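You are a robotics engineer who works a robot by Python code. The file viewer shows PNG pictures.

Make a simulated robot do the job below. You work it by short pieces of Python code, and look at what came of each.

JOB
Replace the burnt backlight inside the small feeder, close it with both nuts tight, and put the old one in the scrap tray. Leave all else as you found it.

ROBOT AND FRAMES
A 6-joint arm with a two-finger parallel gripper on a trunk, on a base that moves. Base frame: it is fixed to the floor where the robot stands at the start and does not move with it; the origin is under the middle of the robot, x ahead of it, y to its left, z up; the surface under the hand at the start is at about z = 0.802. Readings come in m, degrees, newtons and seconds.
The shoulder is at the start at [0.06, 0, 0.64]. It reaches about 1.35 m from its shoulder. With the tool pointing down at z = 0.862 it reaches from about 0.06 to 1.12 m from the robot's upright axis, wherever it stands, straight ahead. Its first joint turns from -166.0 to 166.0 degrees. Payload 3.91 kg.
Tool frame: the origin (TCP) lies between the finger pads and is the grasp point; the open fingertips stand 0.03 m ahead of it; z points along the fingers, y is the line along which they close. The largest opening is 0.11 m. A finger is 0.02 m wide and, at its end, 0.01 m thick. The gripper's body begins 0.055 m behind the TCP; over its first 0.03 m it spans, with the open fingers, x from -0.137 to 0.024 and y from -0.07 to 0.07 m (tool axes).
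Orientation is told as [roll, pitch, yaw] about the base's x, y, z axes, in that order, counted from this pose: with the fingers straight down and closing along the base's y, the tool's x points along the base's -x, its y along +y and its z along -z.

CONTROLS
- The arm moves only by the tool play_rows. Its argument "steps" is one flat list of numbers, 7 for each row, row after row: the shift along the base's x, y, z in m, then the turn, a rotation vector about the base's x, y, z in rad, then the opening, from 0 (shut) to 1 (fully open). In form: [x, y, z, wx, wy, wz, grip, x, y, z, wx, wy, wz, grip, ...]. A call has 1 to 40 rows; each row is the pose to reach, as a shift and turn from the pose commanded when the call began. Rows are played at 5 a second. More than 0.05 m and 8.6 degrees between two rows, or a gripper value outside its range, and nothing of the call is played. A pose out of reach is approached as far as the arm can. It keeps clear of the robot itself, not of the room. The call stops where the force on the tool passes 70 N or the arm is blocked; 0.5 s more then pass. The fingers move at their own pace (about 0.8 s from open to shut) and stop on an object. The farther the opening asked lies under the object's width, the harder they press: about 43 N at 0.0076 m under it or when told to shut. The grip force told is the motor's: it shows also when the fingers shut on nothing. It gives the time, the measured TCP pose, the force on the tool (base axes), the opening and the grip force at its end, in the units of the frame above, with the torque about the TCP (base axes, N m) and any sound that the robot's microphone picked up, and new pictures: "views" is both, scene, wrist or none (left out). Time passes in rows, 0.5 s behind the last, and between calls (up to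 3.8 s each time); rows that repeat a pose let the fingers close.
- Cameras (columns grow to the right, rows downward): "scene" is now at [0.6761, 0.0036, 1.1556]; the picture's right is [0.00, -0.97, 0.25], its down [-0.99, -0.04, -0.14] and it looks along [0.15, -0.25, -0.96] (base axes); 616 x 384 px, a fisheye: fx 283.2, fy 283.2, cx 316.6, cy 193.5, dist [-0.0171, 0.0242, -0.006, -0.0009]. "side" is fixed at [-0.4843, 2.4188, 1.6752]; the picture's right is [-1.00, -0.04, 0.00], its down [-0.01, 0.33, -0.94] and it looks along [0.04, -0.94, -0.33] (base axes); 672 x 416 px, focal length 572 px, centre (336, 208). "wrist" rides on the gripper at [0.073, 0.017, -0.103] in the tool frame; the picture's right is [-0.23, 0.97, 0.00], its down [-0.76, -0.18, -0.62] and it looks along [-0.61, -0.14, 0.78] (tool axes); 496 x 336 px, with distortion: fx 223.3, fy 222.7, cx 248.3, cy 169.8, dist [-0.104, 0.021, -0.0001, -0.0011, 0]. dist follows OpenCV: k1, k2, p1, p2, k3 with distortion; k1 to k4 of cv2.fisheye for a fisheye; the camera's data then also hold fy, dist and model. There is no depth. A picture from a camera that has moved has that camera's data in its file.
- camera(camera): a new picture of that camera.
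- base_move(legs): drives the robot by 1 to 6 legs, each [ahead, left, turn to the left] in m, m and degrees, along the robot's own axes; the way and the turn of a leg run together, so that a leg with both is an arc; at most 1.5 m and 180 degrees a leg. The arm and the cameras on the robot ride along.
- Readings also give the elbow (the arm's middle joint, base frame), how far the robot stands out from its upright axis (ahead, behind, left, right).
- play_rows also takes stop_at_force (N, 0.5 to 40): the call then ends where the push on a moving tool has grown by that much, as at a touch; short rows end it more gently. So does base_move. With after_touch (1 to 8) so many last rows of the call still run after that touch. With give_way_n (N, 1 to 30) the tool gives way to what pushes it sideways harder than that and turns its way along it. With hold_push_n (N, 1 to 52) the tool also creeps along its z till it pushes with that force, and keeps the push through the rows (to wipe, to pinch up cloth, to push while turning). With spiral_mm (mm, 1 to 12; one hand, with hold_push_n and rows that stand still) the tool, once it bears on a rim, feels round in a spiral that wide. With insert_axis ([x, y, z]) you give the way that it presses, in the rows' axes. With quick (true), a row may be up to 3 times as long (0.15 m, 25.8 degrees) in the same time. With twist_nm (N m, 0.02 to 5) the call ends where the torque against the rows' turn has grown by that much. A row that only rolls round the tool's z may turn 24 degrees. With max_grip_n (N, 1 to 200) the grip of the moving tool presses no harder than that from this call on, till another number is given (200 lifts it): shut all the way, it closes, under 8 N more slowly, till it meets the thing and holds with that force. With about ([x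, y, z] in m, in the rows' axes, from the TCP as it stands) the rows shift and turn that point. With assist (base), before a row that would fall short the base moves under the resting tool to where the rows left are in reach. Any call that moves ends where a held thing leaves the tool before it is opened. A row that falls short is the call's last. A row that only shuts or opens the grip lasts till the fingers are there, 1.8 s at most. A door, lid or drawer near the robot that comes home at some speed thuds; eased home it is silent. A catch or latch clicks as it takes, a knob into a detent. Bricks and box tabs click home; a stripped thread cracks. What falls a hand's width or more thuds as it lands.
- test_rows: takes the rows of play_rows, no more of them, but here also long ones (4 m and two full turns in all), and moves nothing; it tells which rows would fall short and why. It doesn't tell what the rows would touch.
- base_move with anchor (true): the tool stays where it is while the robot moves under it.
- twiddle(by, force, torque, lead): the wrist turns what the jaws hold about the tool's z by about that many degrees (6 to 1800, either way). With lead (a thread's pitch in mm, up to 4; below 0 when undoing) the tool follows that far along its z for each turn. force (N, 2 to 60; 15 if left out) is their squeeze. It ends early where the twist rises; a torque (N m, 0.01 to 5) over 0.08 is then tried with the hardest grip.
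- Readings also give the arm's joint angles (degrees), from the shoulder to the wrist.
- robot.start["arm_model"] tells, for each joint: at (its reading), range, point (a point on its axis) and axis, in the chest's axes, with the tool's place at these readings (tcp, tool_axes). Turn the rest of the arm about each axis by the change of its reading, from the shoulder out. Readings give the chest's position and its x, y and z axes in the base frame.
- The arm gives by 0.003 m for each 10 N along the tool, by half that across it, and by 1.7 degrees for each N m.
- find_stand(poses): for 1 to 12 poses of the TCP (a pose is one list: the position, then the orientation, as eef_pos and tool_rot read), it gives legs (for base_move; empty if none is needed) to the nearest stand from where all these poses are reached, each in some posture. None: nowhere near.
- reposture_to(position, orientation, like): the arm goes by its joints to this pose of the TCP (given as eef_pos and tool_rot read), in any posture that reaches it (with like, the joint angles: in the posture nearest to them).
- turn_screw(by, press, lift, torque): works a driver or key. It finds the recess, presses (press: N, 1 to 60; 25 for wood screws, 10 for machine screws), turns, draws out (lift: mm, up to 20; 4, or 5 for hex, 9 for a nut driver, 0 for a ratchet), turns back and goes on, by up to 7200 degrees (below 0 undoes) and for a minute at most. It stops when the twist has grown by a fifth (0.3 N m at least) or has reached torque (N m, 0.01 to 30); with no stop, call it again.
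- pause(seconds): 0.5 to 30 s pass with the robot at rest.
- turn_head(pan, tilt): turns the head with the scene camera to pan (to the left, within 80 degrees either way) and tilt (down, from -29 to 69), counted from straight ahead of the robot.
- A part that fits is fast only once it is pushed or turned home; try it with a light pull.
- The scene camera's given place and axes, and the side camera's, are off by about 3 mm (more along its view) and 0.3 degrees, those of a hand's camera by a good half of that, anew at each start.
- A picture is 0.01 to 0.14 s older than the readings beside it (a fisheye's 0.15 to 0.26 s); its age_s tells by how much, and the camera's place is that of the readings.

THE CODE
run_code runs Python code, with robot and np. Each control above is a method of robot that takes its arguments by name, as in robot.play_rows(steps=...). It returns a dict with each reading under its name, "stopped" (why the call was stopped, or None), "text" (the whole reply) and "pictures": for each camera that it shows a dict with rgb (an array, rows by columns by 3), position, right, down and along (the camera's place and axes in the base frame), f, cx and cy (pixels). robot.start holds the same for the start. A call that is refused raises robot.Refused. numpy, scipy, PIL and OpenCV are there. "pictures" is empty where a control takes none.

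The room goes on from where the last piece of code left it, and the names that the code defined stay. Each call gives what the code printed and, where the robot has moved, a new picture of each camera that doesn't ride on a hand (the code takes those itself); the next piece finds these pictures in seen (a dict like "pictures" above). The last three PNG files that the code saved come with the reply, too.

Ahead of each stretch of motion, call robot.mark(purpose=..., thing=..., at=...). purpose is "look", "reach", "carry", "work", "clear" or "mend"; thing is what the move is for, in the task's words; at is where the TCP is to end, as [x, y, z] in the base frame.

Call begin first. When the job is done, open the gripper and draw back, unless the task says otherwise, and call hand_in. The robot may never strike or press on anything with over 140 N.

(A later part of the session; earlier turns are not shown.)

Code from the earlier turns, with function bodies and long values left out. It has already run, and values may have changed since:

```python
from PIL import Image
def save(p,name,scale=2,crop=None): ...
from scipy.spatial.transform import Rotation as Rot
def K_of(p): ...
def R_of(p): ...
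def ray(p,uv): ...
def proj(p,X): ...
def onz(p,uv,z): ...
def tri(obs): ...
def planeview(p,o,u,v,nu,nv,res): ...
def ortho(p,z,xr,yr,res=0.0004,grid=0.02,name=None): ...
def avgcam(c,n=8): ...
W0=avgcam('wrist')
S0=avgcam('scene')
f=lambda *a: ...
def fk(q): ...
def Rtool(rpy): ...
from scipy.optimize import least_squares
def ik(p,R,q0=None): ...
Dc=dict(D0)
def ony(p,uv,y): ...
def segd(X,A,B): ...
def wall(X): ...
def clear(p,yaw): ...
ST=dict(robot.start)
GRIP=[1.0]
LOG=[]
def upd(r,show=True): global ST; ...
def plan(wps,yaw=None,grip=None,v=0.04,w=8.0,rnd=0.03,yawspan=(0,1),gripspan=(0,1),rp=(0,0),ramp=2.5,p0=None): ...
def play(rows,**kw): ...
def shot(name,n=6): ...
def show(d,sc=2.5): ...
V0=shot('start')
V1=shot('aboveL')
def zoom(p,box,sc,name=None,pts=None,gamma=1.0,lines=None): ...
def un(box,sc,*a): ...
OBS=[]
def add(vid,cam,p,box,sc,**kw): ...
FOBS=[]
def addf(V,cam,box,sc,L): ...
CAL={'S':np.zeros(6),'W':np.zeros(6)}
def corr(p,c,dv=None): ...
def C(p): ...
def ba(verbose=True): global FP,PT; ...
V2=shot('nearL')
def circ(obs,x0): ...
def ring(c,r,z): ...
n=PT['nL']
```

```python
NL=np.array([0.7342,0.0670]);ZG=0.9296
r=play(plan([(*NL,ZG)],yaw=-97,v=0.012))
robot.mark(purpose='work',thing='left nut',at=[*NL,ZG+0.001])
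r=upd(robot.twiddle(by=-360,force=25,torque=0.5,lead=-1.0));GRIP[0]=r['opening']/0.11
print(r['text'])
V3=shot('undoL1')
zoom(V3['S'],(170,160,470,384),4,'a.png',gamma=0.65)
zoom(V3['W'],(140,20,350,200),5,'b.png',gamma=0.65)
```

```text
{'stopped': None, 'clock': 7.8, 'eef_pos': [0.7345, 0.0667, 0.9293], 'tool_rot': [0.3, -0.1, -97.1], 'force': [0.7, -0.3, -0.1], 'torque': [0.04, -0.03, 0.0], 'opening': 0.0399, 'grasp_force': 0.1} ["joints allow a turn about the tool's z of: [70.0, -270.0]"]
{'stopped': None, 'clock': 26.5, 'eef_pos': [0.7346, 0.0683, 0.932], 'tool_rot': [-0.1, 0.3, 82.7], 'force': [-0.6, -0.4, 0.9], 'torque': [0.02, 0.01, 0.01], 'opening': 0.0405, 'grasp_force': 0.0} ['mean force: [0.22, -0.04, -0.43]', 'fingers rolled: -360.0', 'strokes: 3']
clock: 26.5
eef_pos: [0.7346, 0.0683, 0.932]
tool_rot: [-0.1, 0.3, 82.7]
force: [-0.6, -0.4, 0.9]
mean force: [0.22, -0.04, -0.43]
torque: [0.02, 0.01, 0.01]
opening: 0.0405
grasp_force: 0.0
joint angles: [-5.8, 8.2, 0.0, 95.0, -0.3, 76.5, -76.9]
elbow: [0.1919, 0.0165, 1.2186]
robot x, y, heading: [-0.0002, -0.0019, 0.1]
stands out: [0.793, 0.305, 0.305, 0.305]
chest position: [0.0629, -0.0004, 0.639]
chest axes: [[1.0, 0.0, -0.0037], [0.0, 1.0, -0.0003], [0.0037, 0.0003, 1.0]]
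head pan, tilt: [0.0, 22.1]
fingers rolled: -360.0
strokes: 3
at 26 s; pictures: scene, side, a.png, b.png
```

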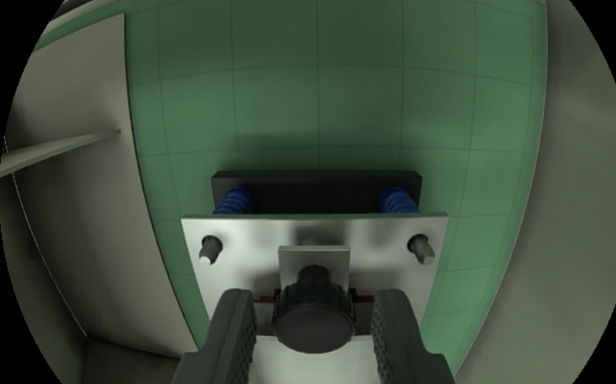

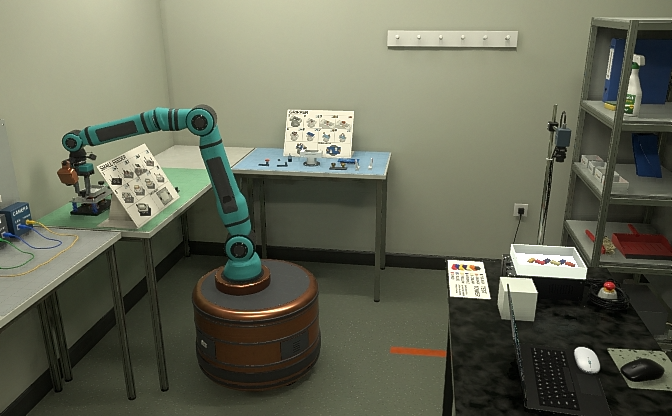

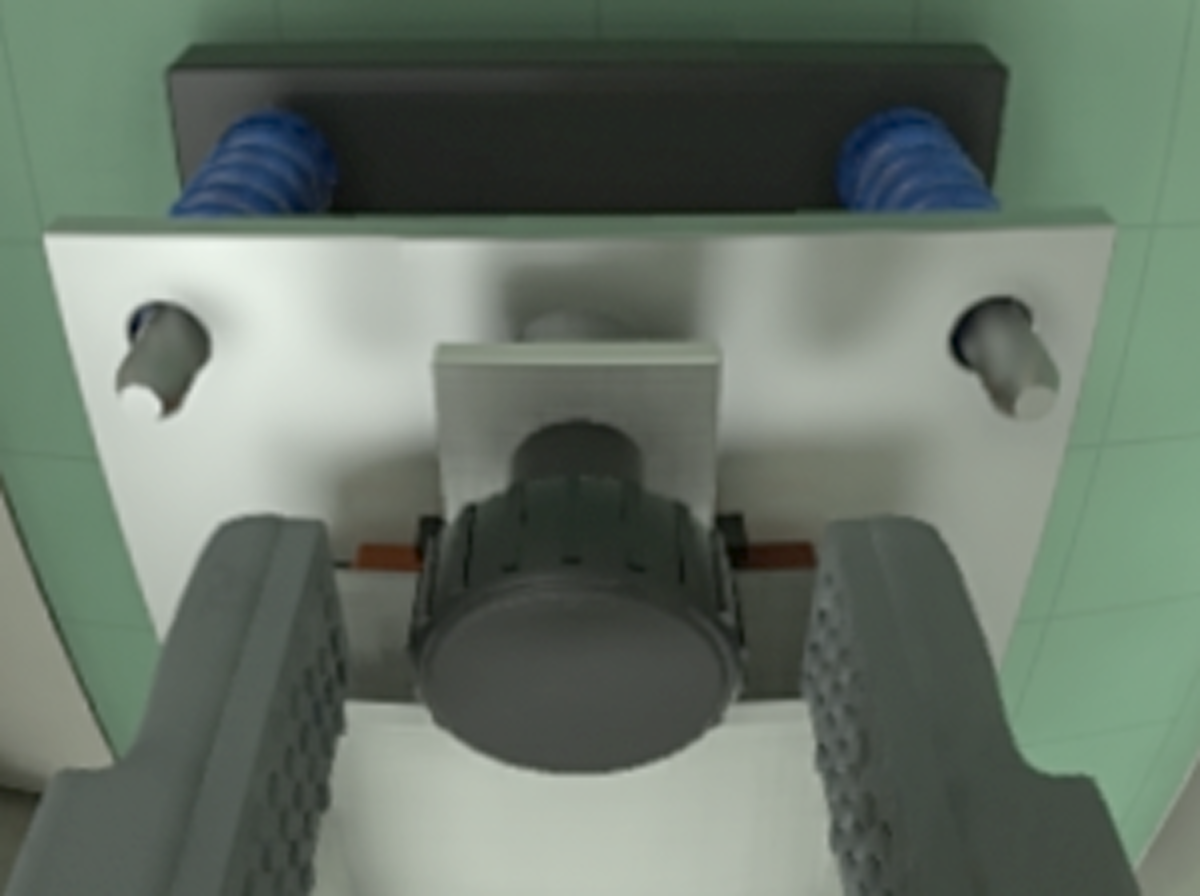

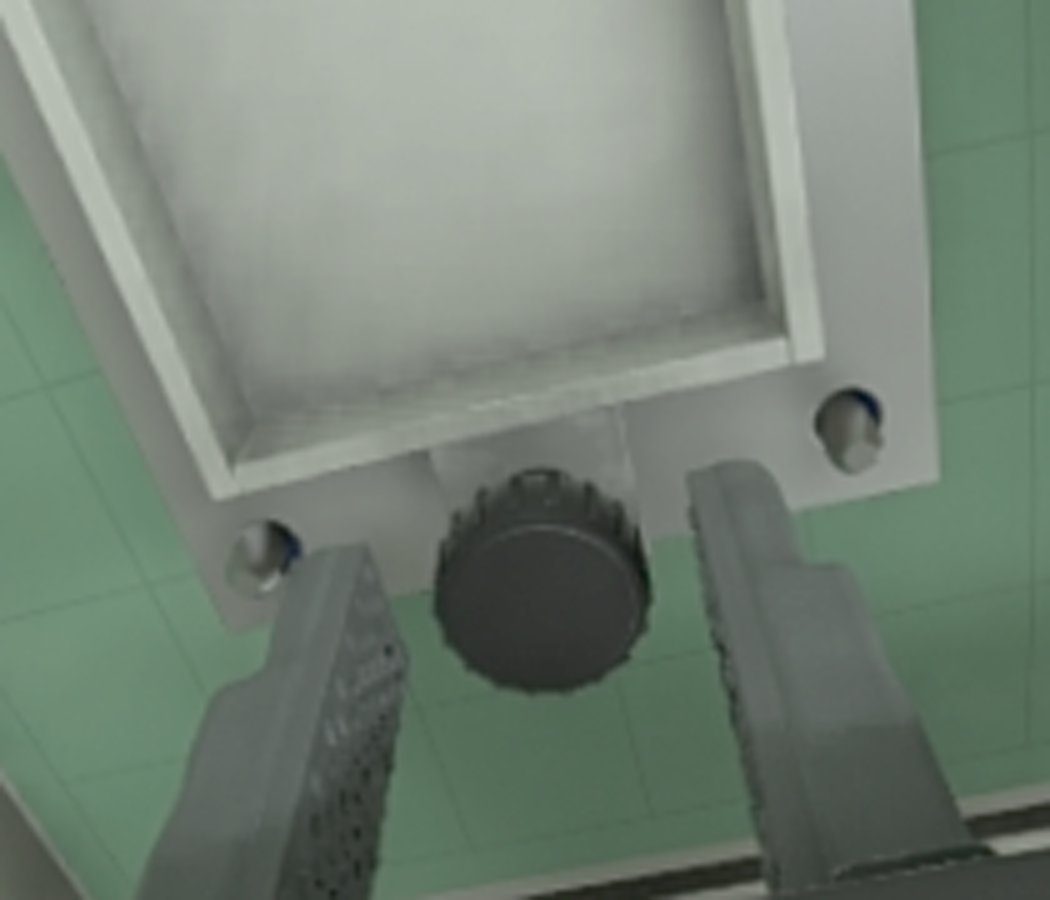

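```python
sS=lambda *a:un((170,160),4,*a);sW=lambda *a:un((140,20),5,*a)
for n,a,b in [('dNL',(45,235),(940,480)),('dFL',(1115,226),(232,634)),('pNL',(141,402),(858,456)),('pFL',(1034,400),(250,577))]:
    print(n,tri([(C(V3['S']),sS(*a)[0]),(C(V3['W']),sW(*b)[0])]),PT[n])
print(onz(C(V3['S']),[125,13],.803),PT['sL'])
print(onz(C(V3['W']),sW(216,498,824,359),.897),PT['tFL'],PT['tNL'])
print(circ([(V3['S'],sS(575,592,427,680,728,680)),(V3['W'],sW(540,526,447,605,638,600))],[.735,.067,.907,.013]))
print('outer',circ([(V3['S'],sS(578,772,414,680,741,680)),(V3['W'],sW(437,605,648,600,545,692))],[.735,.067,.907,.013]))
print(onz(C(V3['S']),sS(435,364,718,364),.8825))
```

```text
dNL (array([0.677 , 0.0926, 0.8682]), [array([-0.6, -0.1]), array([-0.4, -0.1])]) [0.6752 0.0923 0.8644]
dFL (array([0.7971, 0.0785, 0.8691]), [array([0.5, 0.1]), array([ 0.2, -0.1])]) [0.7989 0.0763 0.8645]
pNL (array([0.69  , 0.0778, 0.8811]), [array([0.3, 0. ]), array([0.2, 0. ])]) [0.6869 0.077  0.8766]
pFL (array([0.7837, 0.0651, 0.88  ]), [array([-0.5, -0.1]), array([-0.3,  0.1])]) [0.7831 0.0644 0.8768]
[[0.6247 0.2183 0.803 ]] [0.6217 0.2202 0.803 ]
[[0.7735 0.0456 0.897 ]
 [0.6936 0.0554 0.897 ]] [0.7721 0.0423 0.8969] [0.6927 0.0524 0.8972]
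(array([0.7354, 0.0681, 0.9138, 0.0119]), np.float64(0.08739007007943674))
outer (array([0.7354, 0.068 , 0.9125, 0.0132]), np.float64(0.054384997454779566))
[[0.7231 0.0808 0.8825]
 [0.7501 0.0773 0.8825]]
at 26 s; pictures: none, as the robot has not moved
```

```python
for V in LOG:
    Rt=Rtool(V['rot'])
    for c in 'SW':
        p=V[c];print(V['name'],c,(p['position']-V['pos'])@Rt,p['along']@Rt,p['right']@Rt)
    Y=[V['pos']+Rt@[sx*FP[0],sy*(V['op']/2+FP[1]),FP[2]] for sx,sy in[(-1,1),(-1,-1),(1,1),(1,-1)]]
    print(proj(C(V['S']),Y).ravel())
def fing(V): return np.array([V['pos']+Rtool(V['rot'])@[sx*FP[0],sy*(V['op']/2+FP[1]),FP[2]] for sx,sy in[(-1,1),(-1,-1),(1,1),(1,-1)]])
Image.fromarray(np.vstack([zoom(C(V['S']),(160,270,480,384),4,None,gamma=0.6,pts=fing(V)) for V in (V2,V3)])).save('a.png')
Image.fromarray(np.vstack([zoom(C(V['W']),(140,100,360,230),4,None,gamma=0.6,pts=fing(V)) for V in (V2,V3)])).save('b.png')
```

```text
start S [-0.0733  0.0004 -0.0363] [0.3761 0.0015 0.9266] [-0.0017 -1.      0.0022]
start W [ 0.0727  0.0185 -0.1027] [-0.606  -0.1395  0.7832] [-0.2257  0.9742 -0.0011]
[159.178  277.0629 469.4083 278.1226 173.498  313.6672 455.3986 314.9422]
aboveL S [-0.0734  0.0004 -0.0368] [0.3758 0.003  0.9267] [ 0.0023 -1.      0.0023]
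aboveL W [ 0.0747  0.0188 -0.1033] [-0.6059 -0.1406  0.7829] [-0.2285  0.9735 -0.0019]
[240.7502 284.4066 387.4558 284.4933 249.0678 321.9961 380.1979 322.2267]
nearL S [-0.0744  0.0002 -0.0374] [0.3752 0.0012 0.9269] [ 0.0022 -1.      0.0004]
nearL W [ 0.0733  0.0175 -0.1029] [-0.6072 -0.143   0.7817] [-0.2293  0.9733 -0.0001]
[250.2174 286.18   376.3103 286.1963 257.5545 323.3166 370.2225 323.4567]
undoL1 S [-0.0737 -0.0001 -0.0371] [0.3755 0.0002 0.9268] [-0.0009 -1.      0.0004]
undoL1 W [ 0.0728  0.0168 -0.1027] [-0.6082 -0.1407  0.7812] [-0.2253  0.9743  0.    ]
[247.4232 284.833  376.0894 285.2913 254.9169 322.3488 369.8436 322.9019]
at 26 s; pictures: a.png, b.png
```

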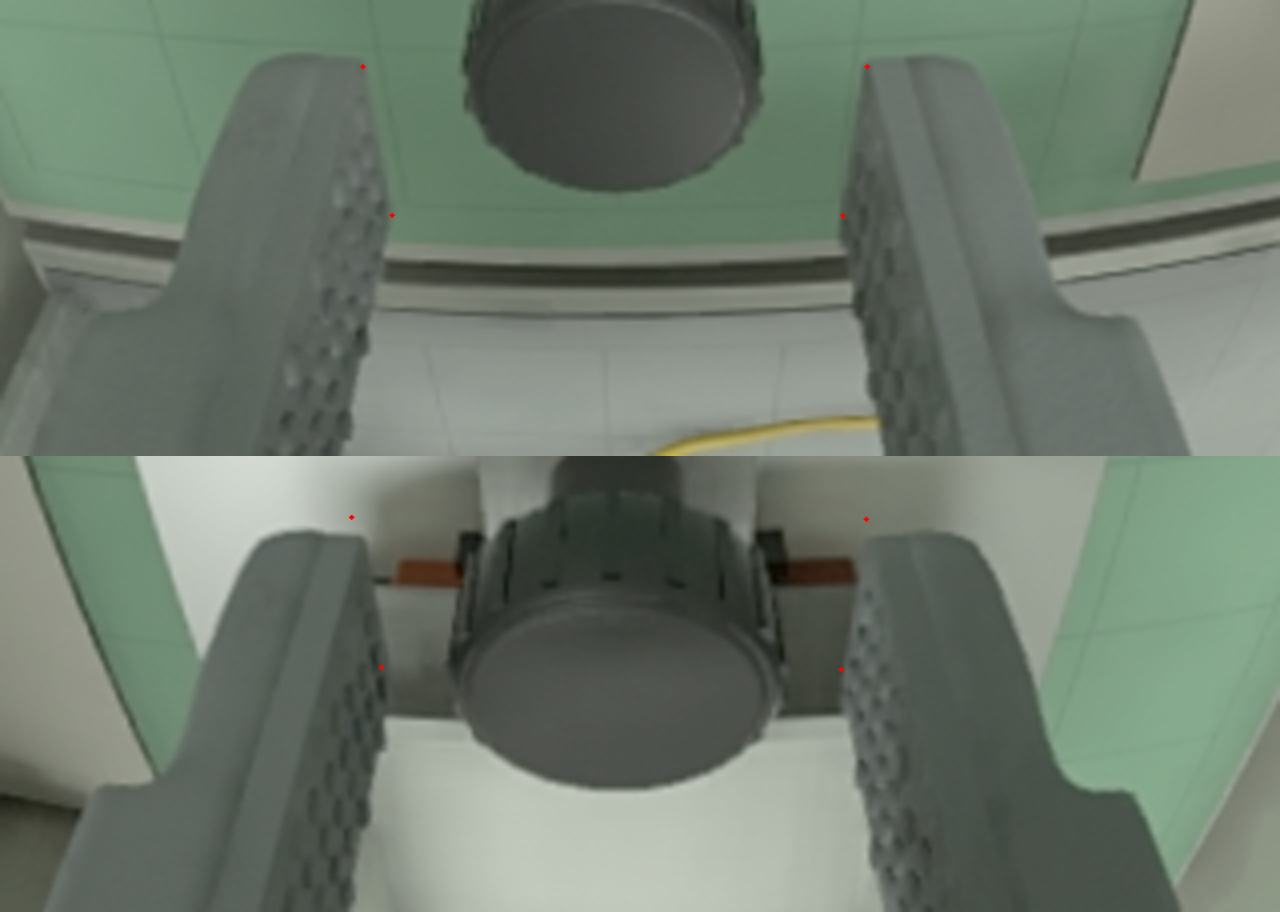

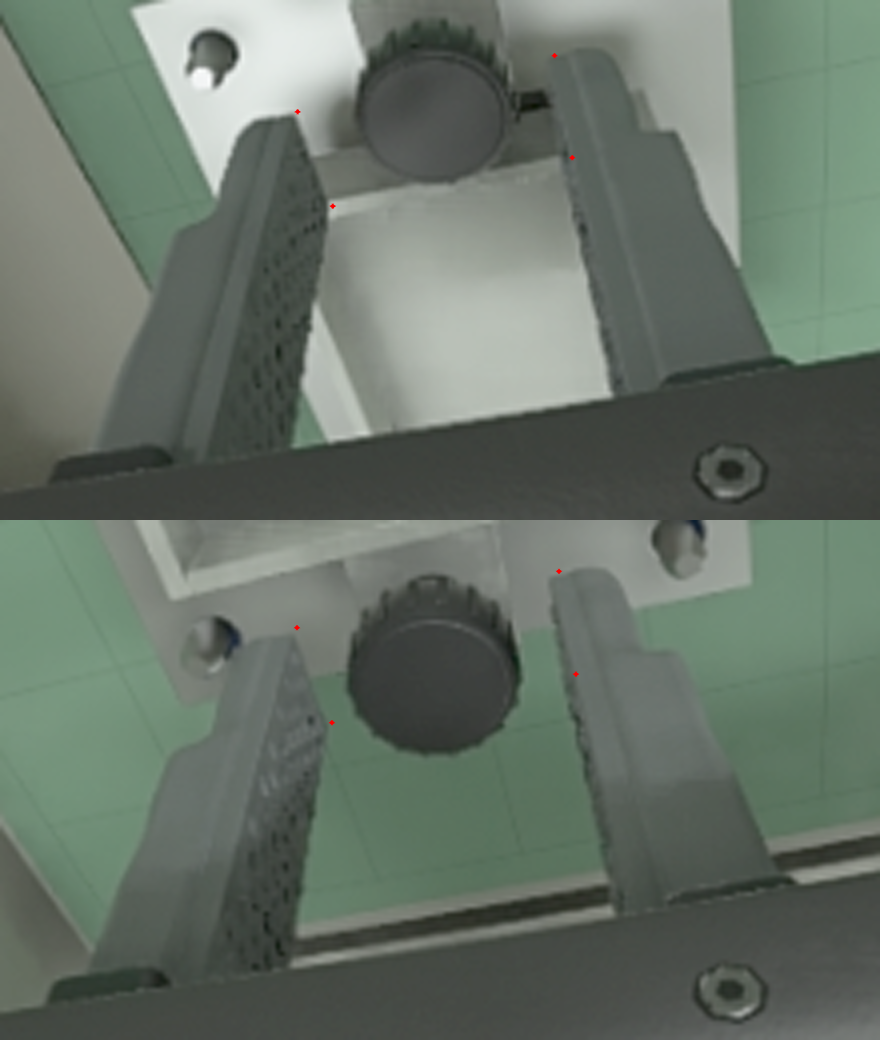

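```python
Vs0=dict(name='start0',S=S0,W=W0,pos=np.array(robot.start['eef_pos']),rot=np.array(robot.start['tool_rot']),op=.1102)
def orth(R): U,_,Vt=np.linalg.svd(R);return U@Vt
def rel(V,c): Rt=Rtool(V['rot']);return (V[c]['position']-V['pos'])@Rt,Rt.T@R_of(V[c])
NOM={c:(np.mean([rel(V,c)[0] for V in LOG],0),orth(np.mean([rel(V,c)[1] for V in LOG],0))) for c in 'SW'}
PIV=np.array([-0.085,0,-0.124])
def toolpose(V):
    if 'tp' not in V:
        ps=[V['pos']];Rs=[Rtool(V['rot'])]
        for c in ('W' if V is Vs0 else 'SW'):
            R=orth(R_of(V[c]))@NOM[c][1].T;Rs.append(R);ps.append(V[c]['position']-R@NOM[c][0])
        V['tp']=(np.mean(ps,0),orth(np.mean(Rs,0)));V['spread']=np.array(ps)-V['tp'][0]
    return V['tp']
def tpose(V,d=None):
    d=V.get('d',np.zeros(8)) if d is None else d;p,R=toolpose(V);return p+d[:3],Rot.from_rotvec(d[3:6]).as_matrix()@R
def cam(V,c,cal=None,d=None):
    cal=CAL[c] if cal is None else cal;d=V.get('d',np.zeros(8)) if d is None else d
    t,R=rel(V,c) if (V is Vs0 and c=='S') else NOM[c];R=orth(R)
    t=t+R@cal[:3];R=R@Rot.from_rotvec(cal[3:]).as_matrix()
    if c=='S': H=Rot.from_rotvec([d[6],d[7],0]).as_matrix();t=PIV+H@(t-PIV);R=H@R
    p,Rt=tpose(V,d);q=dict(V[c]);q['position']=p+Rt@t;q['right'],q['down'],q['along']=(Rt@R).T;return q
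O2=[]
for vid,c,p,n,uv in OBS: O2.append(([V for V in LOG+[Vs0] if V[c] is p][0],c,n,uv))
def add(V,c,box,sc,**kw):
    for k,v in kw.items(): O2.append((V,c,k,un(box,sc,*v)[0]))
add(V3,'S',(170,160),4,pNL=(141,402),pFL=(1034,400),dNL3=(45,235),dFL3=(1115,226),bNL=(168,70),bFL=(1007,66))
add(V3,'W',(140,20),5,pNL=(858,456),pFL=(250,577),dNL3=(940,480),dFL3=(232,634))
add(V2,'W',(140,20),6,bNL=(258,375),bFL=(1018,190));add(V1,'W',(170,30),6,bNL=(130,241),bFL=(763,88));add(V0,'S',(0,0),2.5,bNL=(640,116))
add(V3,'S',(0,0),1,sL=(125,13));add(V2,'S',(170,160),5,sL=(1370,776))
addf(V3,'S',(170,160),4,[((-1,1),(323,523)),((-1,-1),(828,523))]);addf(V3,'W',(140,20),5,[((1,-1),(366,545)),((1,1),(688,472)),((-1,-1),(409,655))])
def ba(verbose=True):
    global PT,FP
    names=sorted({o[2] for o in O2 if sum(x[2]==o[2] for x in O2)>1});Vs=[]
    for o in O2+FOBS:
        if not any(o[0] is V for V in Vs): Vs.append(o[0])
    ix={id(V):i for i,V in enumerate(Vs)};nv=len(Vs)
    X0=np.array([tri([(cam(o[0],o[1]),o[3]) for o in O2 if o[2]==n])[0] for n in names])
    G=[(V,c,[names.index(o[2]) for o in O2 if o[0] is V and o[1]==c and o[2] in names],np.array([o[3] for o in O2 if o[0] is V and o[1]==c and o[2] in names]),[o for o in FOBS if o[0] is V and o[1]==c]) for V in Vs for c in 'SW']
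    def res(x,pr=False):
        cal={'S':x[:6],'W':x[6:12]};fp=x[12:15];dv=x[15:15+8*nv].reshape(-1,8);X=x[15+8*nv:].reshape(-1,3);r=[]
        for V,c,ii,uv,fo in G:
            d=dv[ix[id(V)]];q=cam(V,c,cal[c],d)
            if ii:
                e=proj(q,X[ii])-uv;r.append(e.ravel()/0.4)
                if pr: print(V['name'],c,[(names[i],ee.round(1).tolist()) for i,ee in zip(ii,e) if np.abs(ee).max()>0.9])
            if fo:
                p,Rt=tpose(V,d);Y=p+np.array([[o[2]*fp[0],o[3]*(V['op']/2+fp[1]),fp[2]] for o in fo])@Rt.T;r.append((proj(q,Y)-[o[4] for o in fo]).ravel()/0.6)
        r+=[x[:6]/[.003,.003,.004,.005,.005,.005],x[6:12]/[.0017,.0017,.0025,.003,.003,.003],(dv/[.0005,.0005,.0005,.002,.002,.002,.006,.006]).ravel()]
        return np.concatenate(r)
    s=least_squares(res,np.r_[CAL['S'],CAL['W'],FP,np.concatenate([V.get('d',np.zeros(8)) for V in Vs]),X0.ravel()],loss='soft_l1',x_scale=1e-3,max_nfev=40)
    x=s.x;CAL['S'],CAL['W']=x[:6],x[6:12];FP=x[12:15];PT=dict(zip(names,x[15+8*nv:].reshape(-1,3)))
    for V,d in zip(Vs,x[15:15+8*nv].reshape(-1,8)): V['d']=d
    if verbose:
        print('S',x[:6],'W',x[6:12],'finger',FP,'rms',np.sqrt(np.mean(s.fun**2)));res(x,True)
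        for V in Vs: print(V['name'],V['d'],tpose(V)[0]-V['pos'])
        for k,v in PT.items(): print(k,v)
ba()
def circ(obs,x0):
    def res(x): return np.concatenate([np.linalg.norm(onz(p,uv,x[2])[:,:2]-x[:2],axis=1)-x[3] for p,uv in obs])*1e3
    s=least_squares(res,x0,x_scale=1e-3);return s.x,round(np.abs(s.fun).max(),2)
print(circ([(cam(V2,'S'),un((170,160),5,716,548,552,665,881,665)),(cam(V2,'W'),un((140,20),6,645,567,543,660,758,650))],[.735,.067,.907,.013]))
print(circ([(cam(V3,'S'),sS(575,592,427,680,728,680)),(cam(V3,'W'),sW(540,526,447,605,638,600))],[.735,.067,.907,.013]))
```

```text
S [ 0.0015  0.0036 -0.0036  0.0009 -0.0019  0.0028] W [-0.0007  0.001   0.0027  0.0028  0.0007  0.0002] finger [0.0095 0.0011 0.0294] rms 0.7499826329961676
aboveL S []
aboveL W []
start0 S []
start0 W [('nL', [0.3, 1.5])]
start S []
nearL S []
nearL W []
undoL1 S []
undoL1 W []
aboveL [ 0.0003  0.     -0.0013  0.0004 -0.0029 -0.0003  0.0017  0.0046] [ 0.0008  0.0005 -0.0012]
start0 [-0.      0.0003  0.0002  0.0002 -0.0007  0.0002 -0.0008 -0.0003] [ 0.0003  0.0007 -0.    ]
start [-0.0005 -0.0001 -0.0002 -0.0008  0.0024  0.0002 -0.0038 -0.003 ] [-0.0005  0.0002 -0.0005]
nearL [ 0.0011  0.0004  0.0008  0.0003  0.0002 -0.0005  0.0016  0.0035] [0.0009 0.0001 0.0009]
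undoL1 [-0.0005 -0.0008  0.0001  0.0002  0.0016  0.0011 -0.0005 -0.007 ] [ 0.     -0.0006  0.0001]
bFL [0.8024 0.0792 0.8138]
bNL [0.6741 0.0958 0.8166]
dFL [0.7991 0.0769 0.8661]
dFL3 [0.7971 0.0786 0.8671]
dNL [0.6766 0.0926 0.8668]
dNL3 [0.675  0.0926 0.866 ]
dNR [ 0.653  -0.0899  0.8644]
hFL [0.7837 0.0654 0.8657]
hNL [0.688  0.0776 0.8661]
iNL [0.6969 0.0491 0.8987]
iNR [ 0.6841 -0.0528  0.8972]
nL [0.7355 0.0676 0.9095]
nR [ 0.718  -0.0808  0.9039]
pFL [0.7835 0.0651 0.8784]
pNL [0.6882 0.0775 0.8791]
pNR [ 0.6686 -0.0778  0.8766]
sL [0.6236 0.2201 0.8044]
sR [ 0.5752 -0.1989  0.8005]
tFL [0.7725 0.0432 0.8983]
tNL [0.6938 0.0531 0.8993]
tNR [ 0.6807 -0.0537  0.904 ]
(array([0.7353, 0.0671, 0.9114, 0.0121]), np.float64(0.31))
(array([0.7346, 0.0679, 0.913 , 0.0121]), np.float64(0.05))
at 26 s; pictures: none, as the robot has not moved
```

```python
robot.mark(purpose='work',thing='left nut',at=[*NL,0.937])
r=upd(robot.twiddle(by=-1440,force=15,lead=-1.5));GRIP[0]=r['opening']/0.11
print(r['text'])
V4=shot('undoL2')
def look(V,ptsS=None,lines=None):
    zoom(cam(V,'S'),(170,160,470,384),4,'a.png',gamma=0.65,pts=ptsS,lines=lines);zoom(cam(V,'W'),(140,20,350,200),5,'b.png',gamma=0.65,pts=ptsS,lines=lines)
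look(V4)
```

```text
{'stopped': 'it has come off its thread and is still held', 'clock': 88.0, 'eef_pos': [0.7347, 0.0679, 0.9427], 'tool_rot': [0.0, -0.1, 152.7], 'force': [-0.1, -1.6, -0.2], 'torque': [0.0, 0.02, 0.02], 'opening': 0.0261, 'grasp_force': 12.0} ['fingers rolled: -1150.0', 'strokes: 7', 'stopped: it has come off its thread and is still held']
clock: 88.0
eef_pos: [0.7347, 0.0679, 0.9427]
tool_rot: [0.0, -0.1, 152.7]
force: [-0.1, -1.6, -0.2]
torque: [0.0, 0.02, 0.02]
opening: 0.0261
grasp_force: 12.0
joint angles: [-5.7, 8.1, 0.0, 94.0, 0.2, 77.7, -146.9]
elbow: [0.1885, 0.0123, 1.2216]
robot x, y, heading: [-0.0002, -0.0019, 0.1]
stands out: [0.818, 0.305, 0.305, 0.305]
chest position: [0.0629, -0.0004, 0.6391]
chest axes: [[1.0, 0.0, -0.0037], [0.0, 1.0, -0.0003], [0.0037, 0.0003, 1.0]]
head pan, tilt: [0.0, 22.1]
fingers rolled: -1150.0
strokes: 7
stopped: it has come off its thread and is still held
at 88 s; pictures: scene, side, a.png, b.png
```

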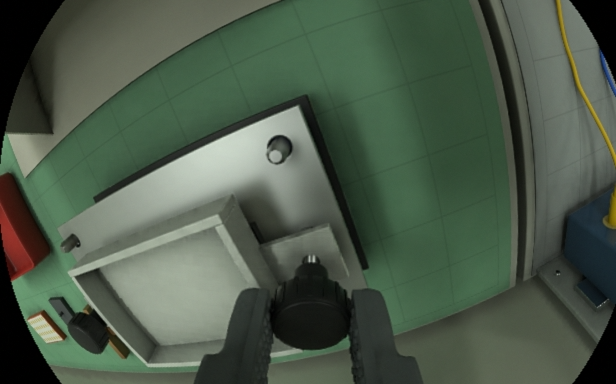

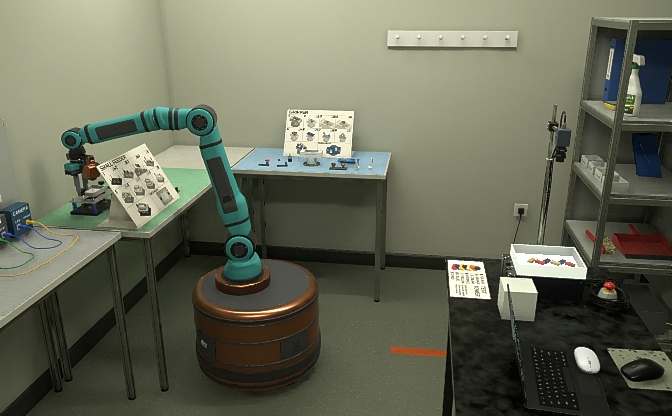

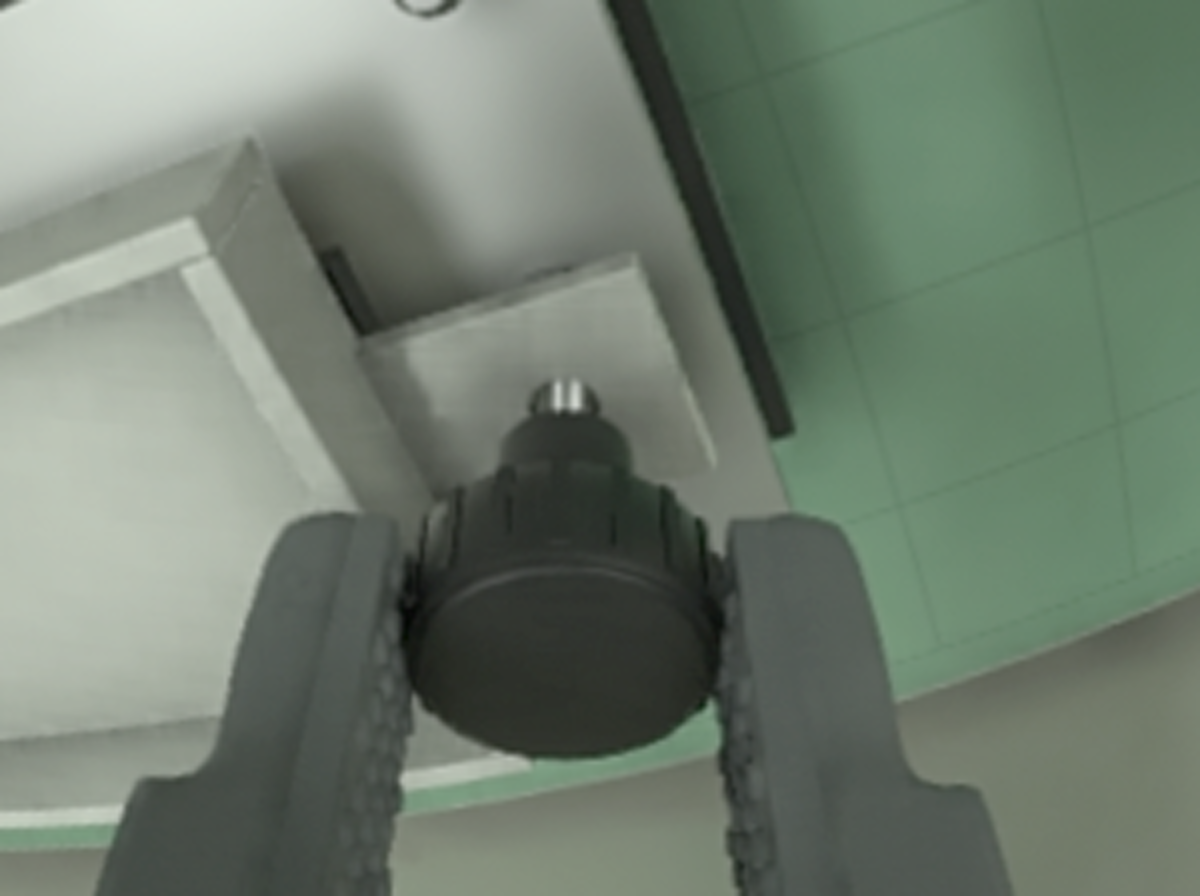

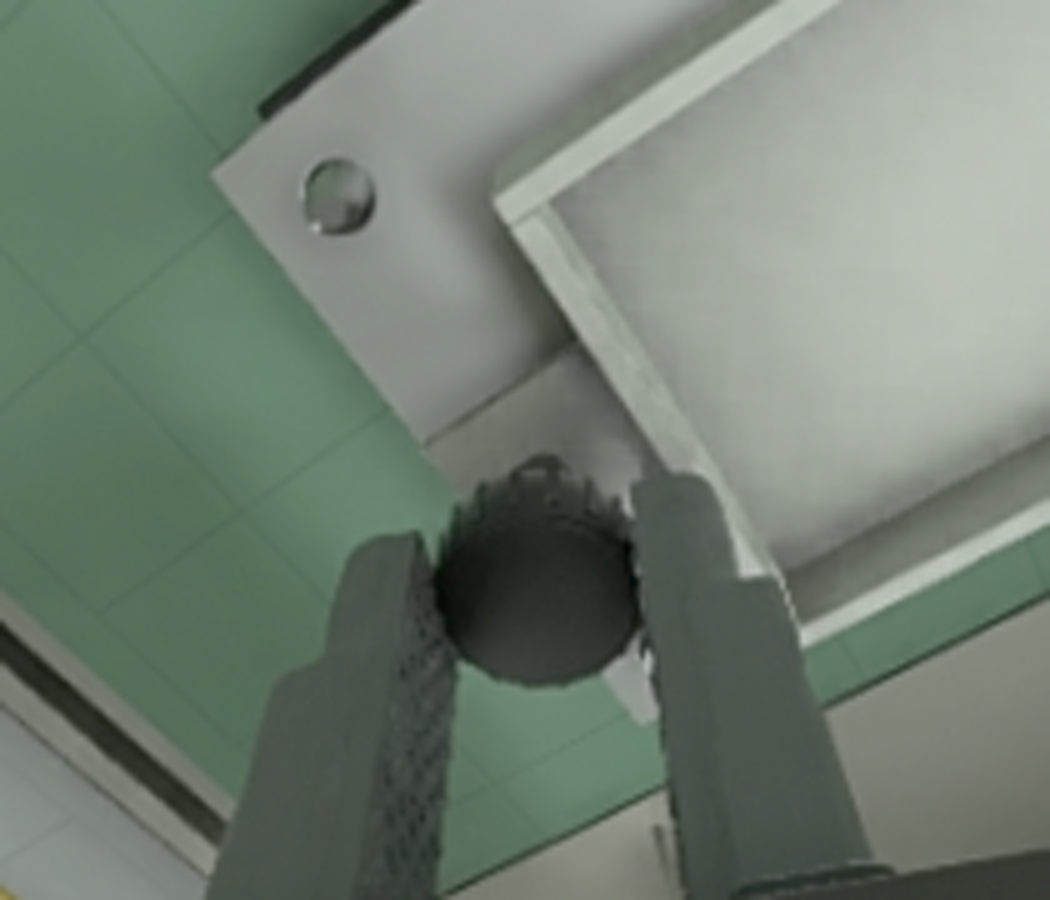

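```python
add(V4,'S',(170,160),4,tNL4=(192,218),eNL4=(636,266),earhole4=(565,404));add(V4,'W',(140,20),5,tNL4=(803,646),dFL4=(212,176),tFL4=(494,205),bFL=(258,108))
add(V4,'S',(0,0),1,pNL=(274.5,156),dNL4=(299,105))
add(V4,'W',(140,20),5,dNL4=(643,725))
addf(V4,'S',(170,160),4,[((-1,1),(394,519)),((-1,-1),(731,520))]);addf(V4,'W',(140,20),5,[((1,-1),(418,532)),((1,1),(631,482))])
print('wall/floor',onz(Dc,[[3,411],[70,366],[150,308]],0.0))
for n,a,b in [('pinF',(1146,413),(1387,28)),('pinN',(1140,495),(1377,106)),('cNL',(1110,521),(1344,124)),('cNR',(1156,534),(1389,152))]:
    print(n,tri([(cam(Vs0,'S'),f(*a)[0]),(cam(V0,'S'),f(*b)[0])]),onz(cam(Vs0,'S'),f(*a),0.81))
zoom(S0,(340,100,530,225),7,'a.png',gamma=0.7)
save(seen['side'],'b.png',4,(0,100,260,416))
```

```text
wall/floor [[ 1.0669  0.408   0.    ]
 [ 0.9331  0.0688  0.    ]
 [ 0.7392 -0.5161  0.    ]]
pinF (array([ 0.7917, -0.3518,  0.7906]), [array([0.3, 0.1]), array([-0.3, -0.2])]) [[ 0.7855 -0.3324  0.81  ]]
pinN (array([ 0.7298, -0.324 ,  0.8063]), [array([0.2, 0.1]), array([-0.2, -0.2])]) [[ 0.7294 -0.32    0.81  ]]
cNL (array([ 0.7133, -0.3024,  0.7981]), [array([0.1, 0. ]), array([-0.1, -0.1])]) [[ 0.7121 -0.292   0.81  ]]
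cNR (array([ 0.7046, -0.3427,  0.8003]), [array([0.2, 0.1]), array([-0.2, -0.1])]) [[ 0.7038 -0.333   0.81  ]]
at 88 s; pictures: a.png, b.png
```

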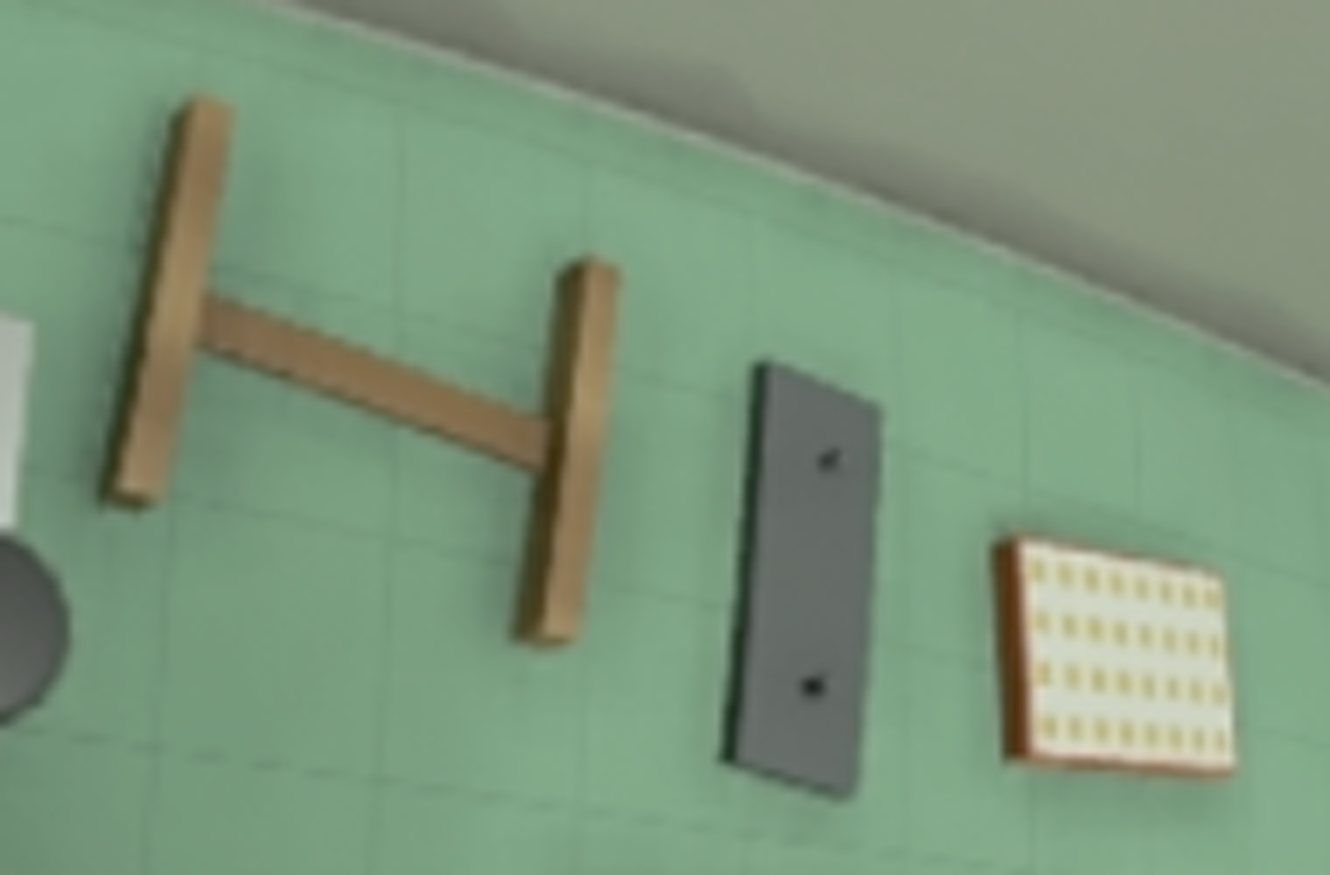

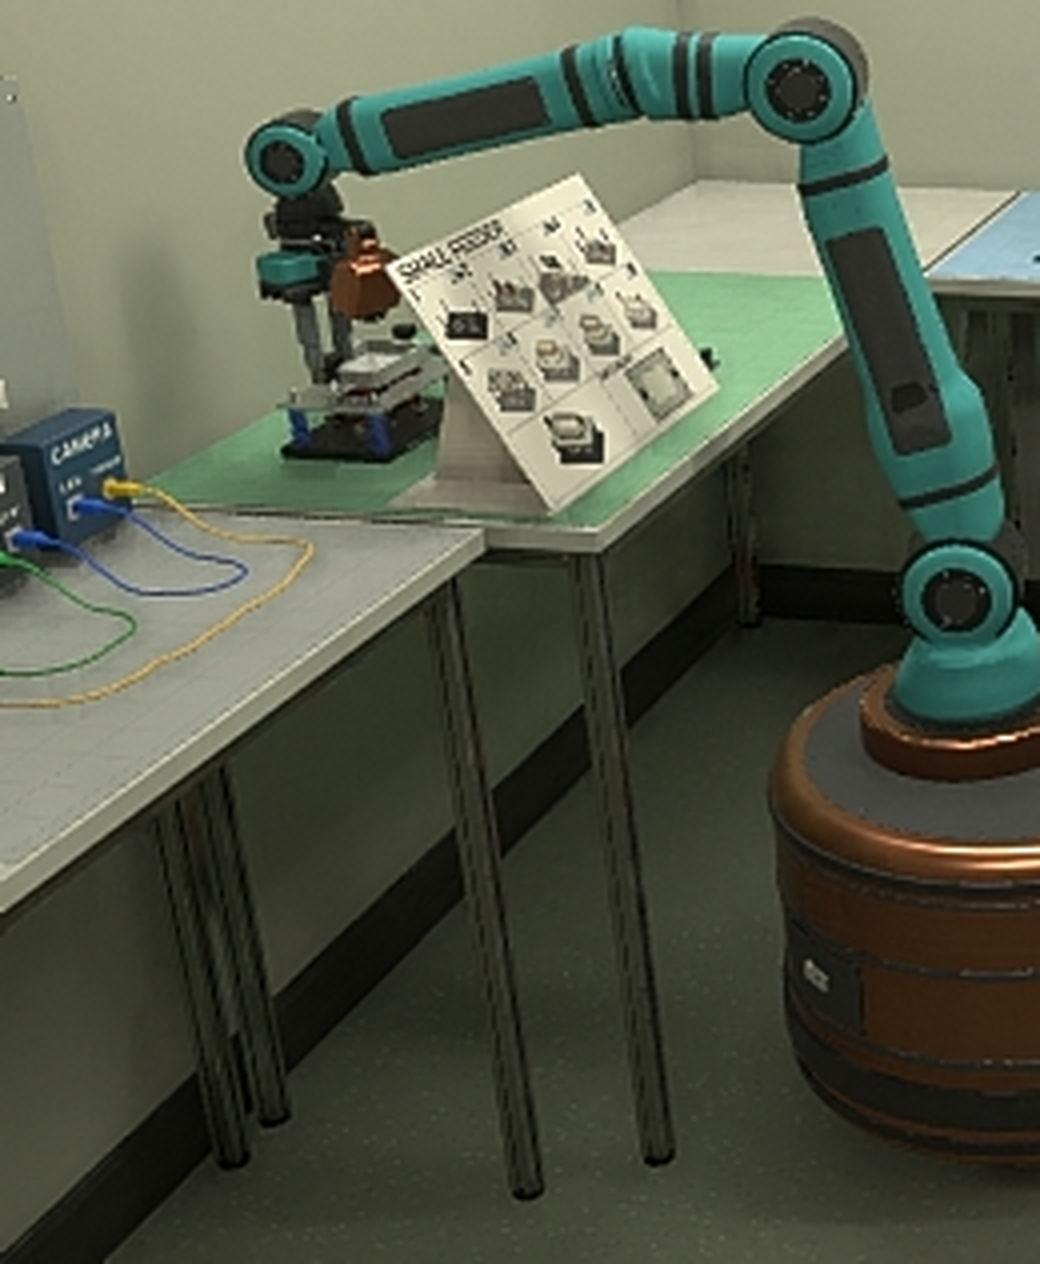

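```python
wf=onz(Dc,[[27,412],[82,362],[124.5,317.5],[184.5,261.5]],0.0);print(wf,wall(wf))
wf=onz(Dc,[[36,221],[70,201],[174,145]],0.802);print('table edge',wf,wall(wf))
ba(False)
for k in PT:
    if k[-1]=='4': print(k,PT[k])
print(V4['d'])
c,e=circ([(cam(V4,'S'),sS(565,568,425,650,705,650)),(cam(V4,'W'),sW(535,520,452,600,626,590))],[.735,.067,.92,.013]);print(c,e)
p,Rt=tpose(V4);print('nut top in tool',(c[:3]-p)@Rt)
look(V4,lines=[ring(c,.012,c[2]),ring(c,.007,c[2]-.026),ring(c,.004,.8845)])
```

```text
[[ 0.9579  0.4102  0.    ]
 [ 0.8894  0.0333  0.    ]
 [ 0.8467 -0.4025  0.    ]
 [ 0.7264 -1.1692  0.    ]] [-0.0057  0.0211  0.0159  0.0516]
table edge [[ 0.9094  0.1626  0.802 ]
 [ 0.8922 -0.1077  0.802 ]
 [ 0.7588 -1.283   0.802 ]] [0.0154 0.0029 0.007 ]
dNL4 [0.6759 0.0938 0.8662]
tNL4 [0.6934 0.0532 0.8981]
[ 0.      0.0001 -0.0001 -0.0002  0.0003 -0.0006  0.0059 -0.0029]
[0.7351 0.0687 0.9208 0.0113] 0.36
nut top in tool [-0.     -0.0001  0.0218]
at 88 s; pictures: a.png, b.png
```

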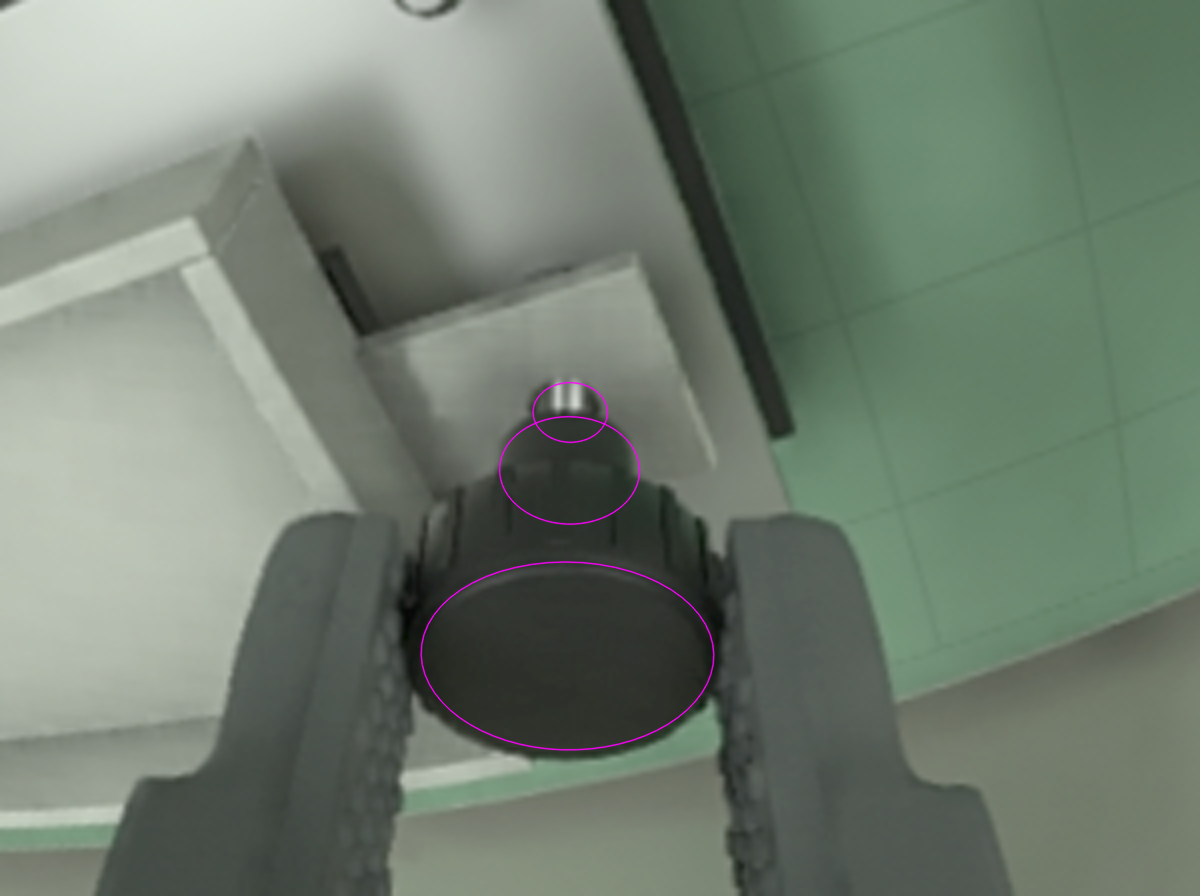

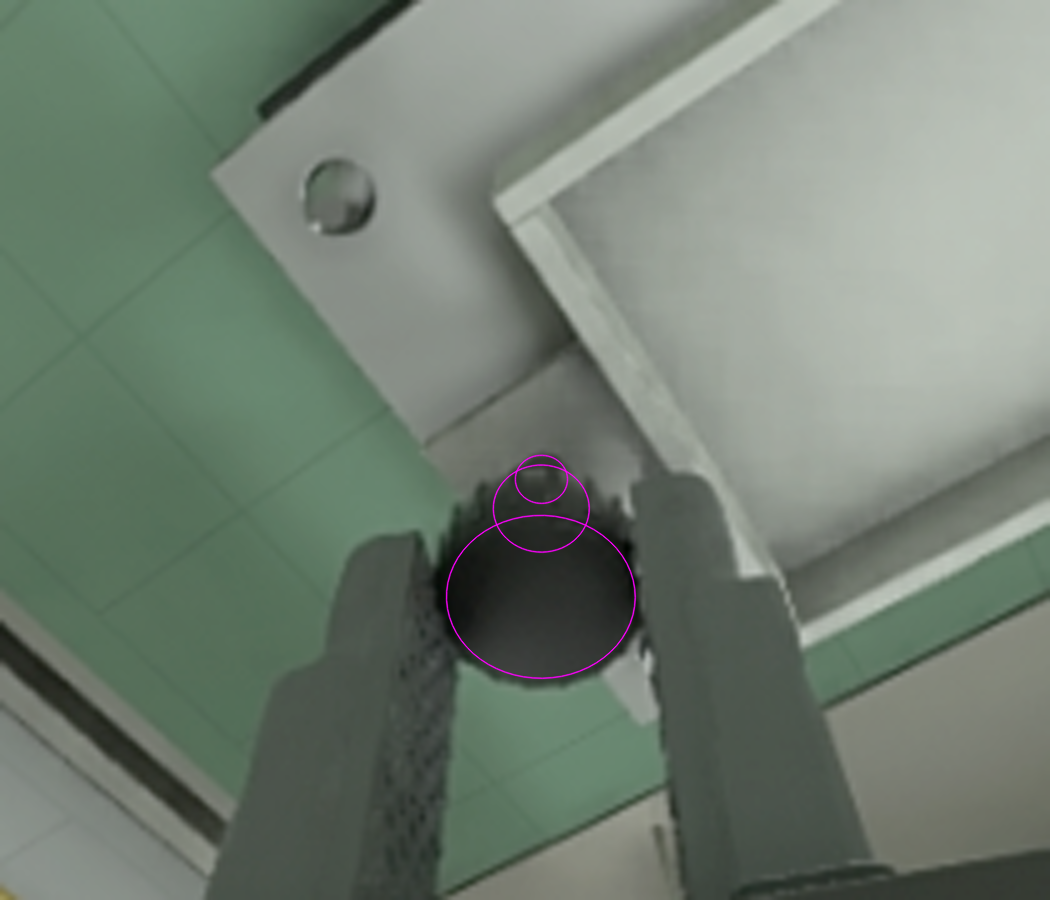

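```python
robot.mark(purpose='carry',thing='left nut',at=[0.785,-0.332,0.855])
p=np.array(ST['eef_pos']);GRIP[0]=0
rows=plan([(p[0],p[1],0.995),(0.765,-0.2,0.98),(0.783,-0.332,0.95),(0.783,-0.332,0.888)],yaw=85,rnd=0.04,yawspan=(0.06,0.85),v=0.035,ramp=3.5)
print(len(rows),rows[:4])
r=play(rows,max_grip_n=20)
V5=shot('holderF');show(V5)
```

```text
18 [[ 0.      0.      0.0049 -0.     -0.     -0.      0.    ]
 [ 0.      0.      0.0197 -0.     -0.     -0.      0.    ]
 [ 0.0007 -0.0064  0.0425 -0.0001 -0.     -0.0433  0.    ]
 [ 0.0043 -0.0376  0.0501 -0.0002 -0.0001 -0.1428  0.    ]]
{'stopped': None, 'clock': 92.8, 'eef_pos': [0.7836, -0.3332, 0.8863], 'tool_rot': [-0.1, -0.1, 85.0], 'force': [-0.3, -0.2, 0.7], 'torque': [0.0, -0.02, -0.01], 'opening': 0.0258, 'grasp_force': 16.8} ["joints allow a turn about the tool's z of: [280.0, -60.0]"]
at 93 s; pictures: scene, side, s.png, w.png
```

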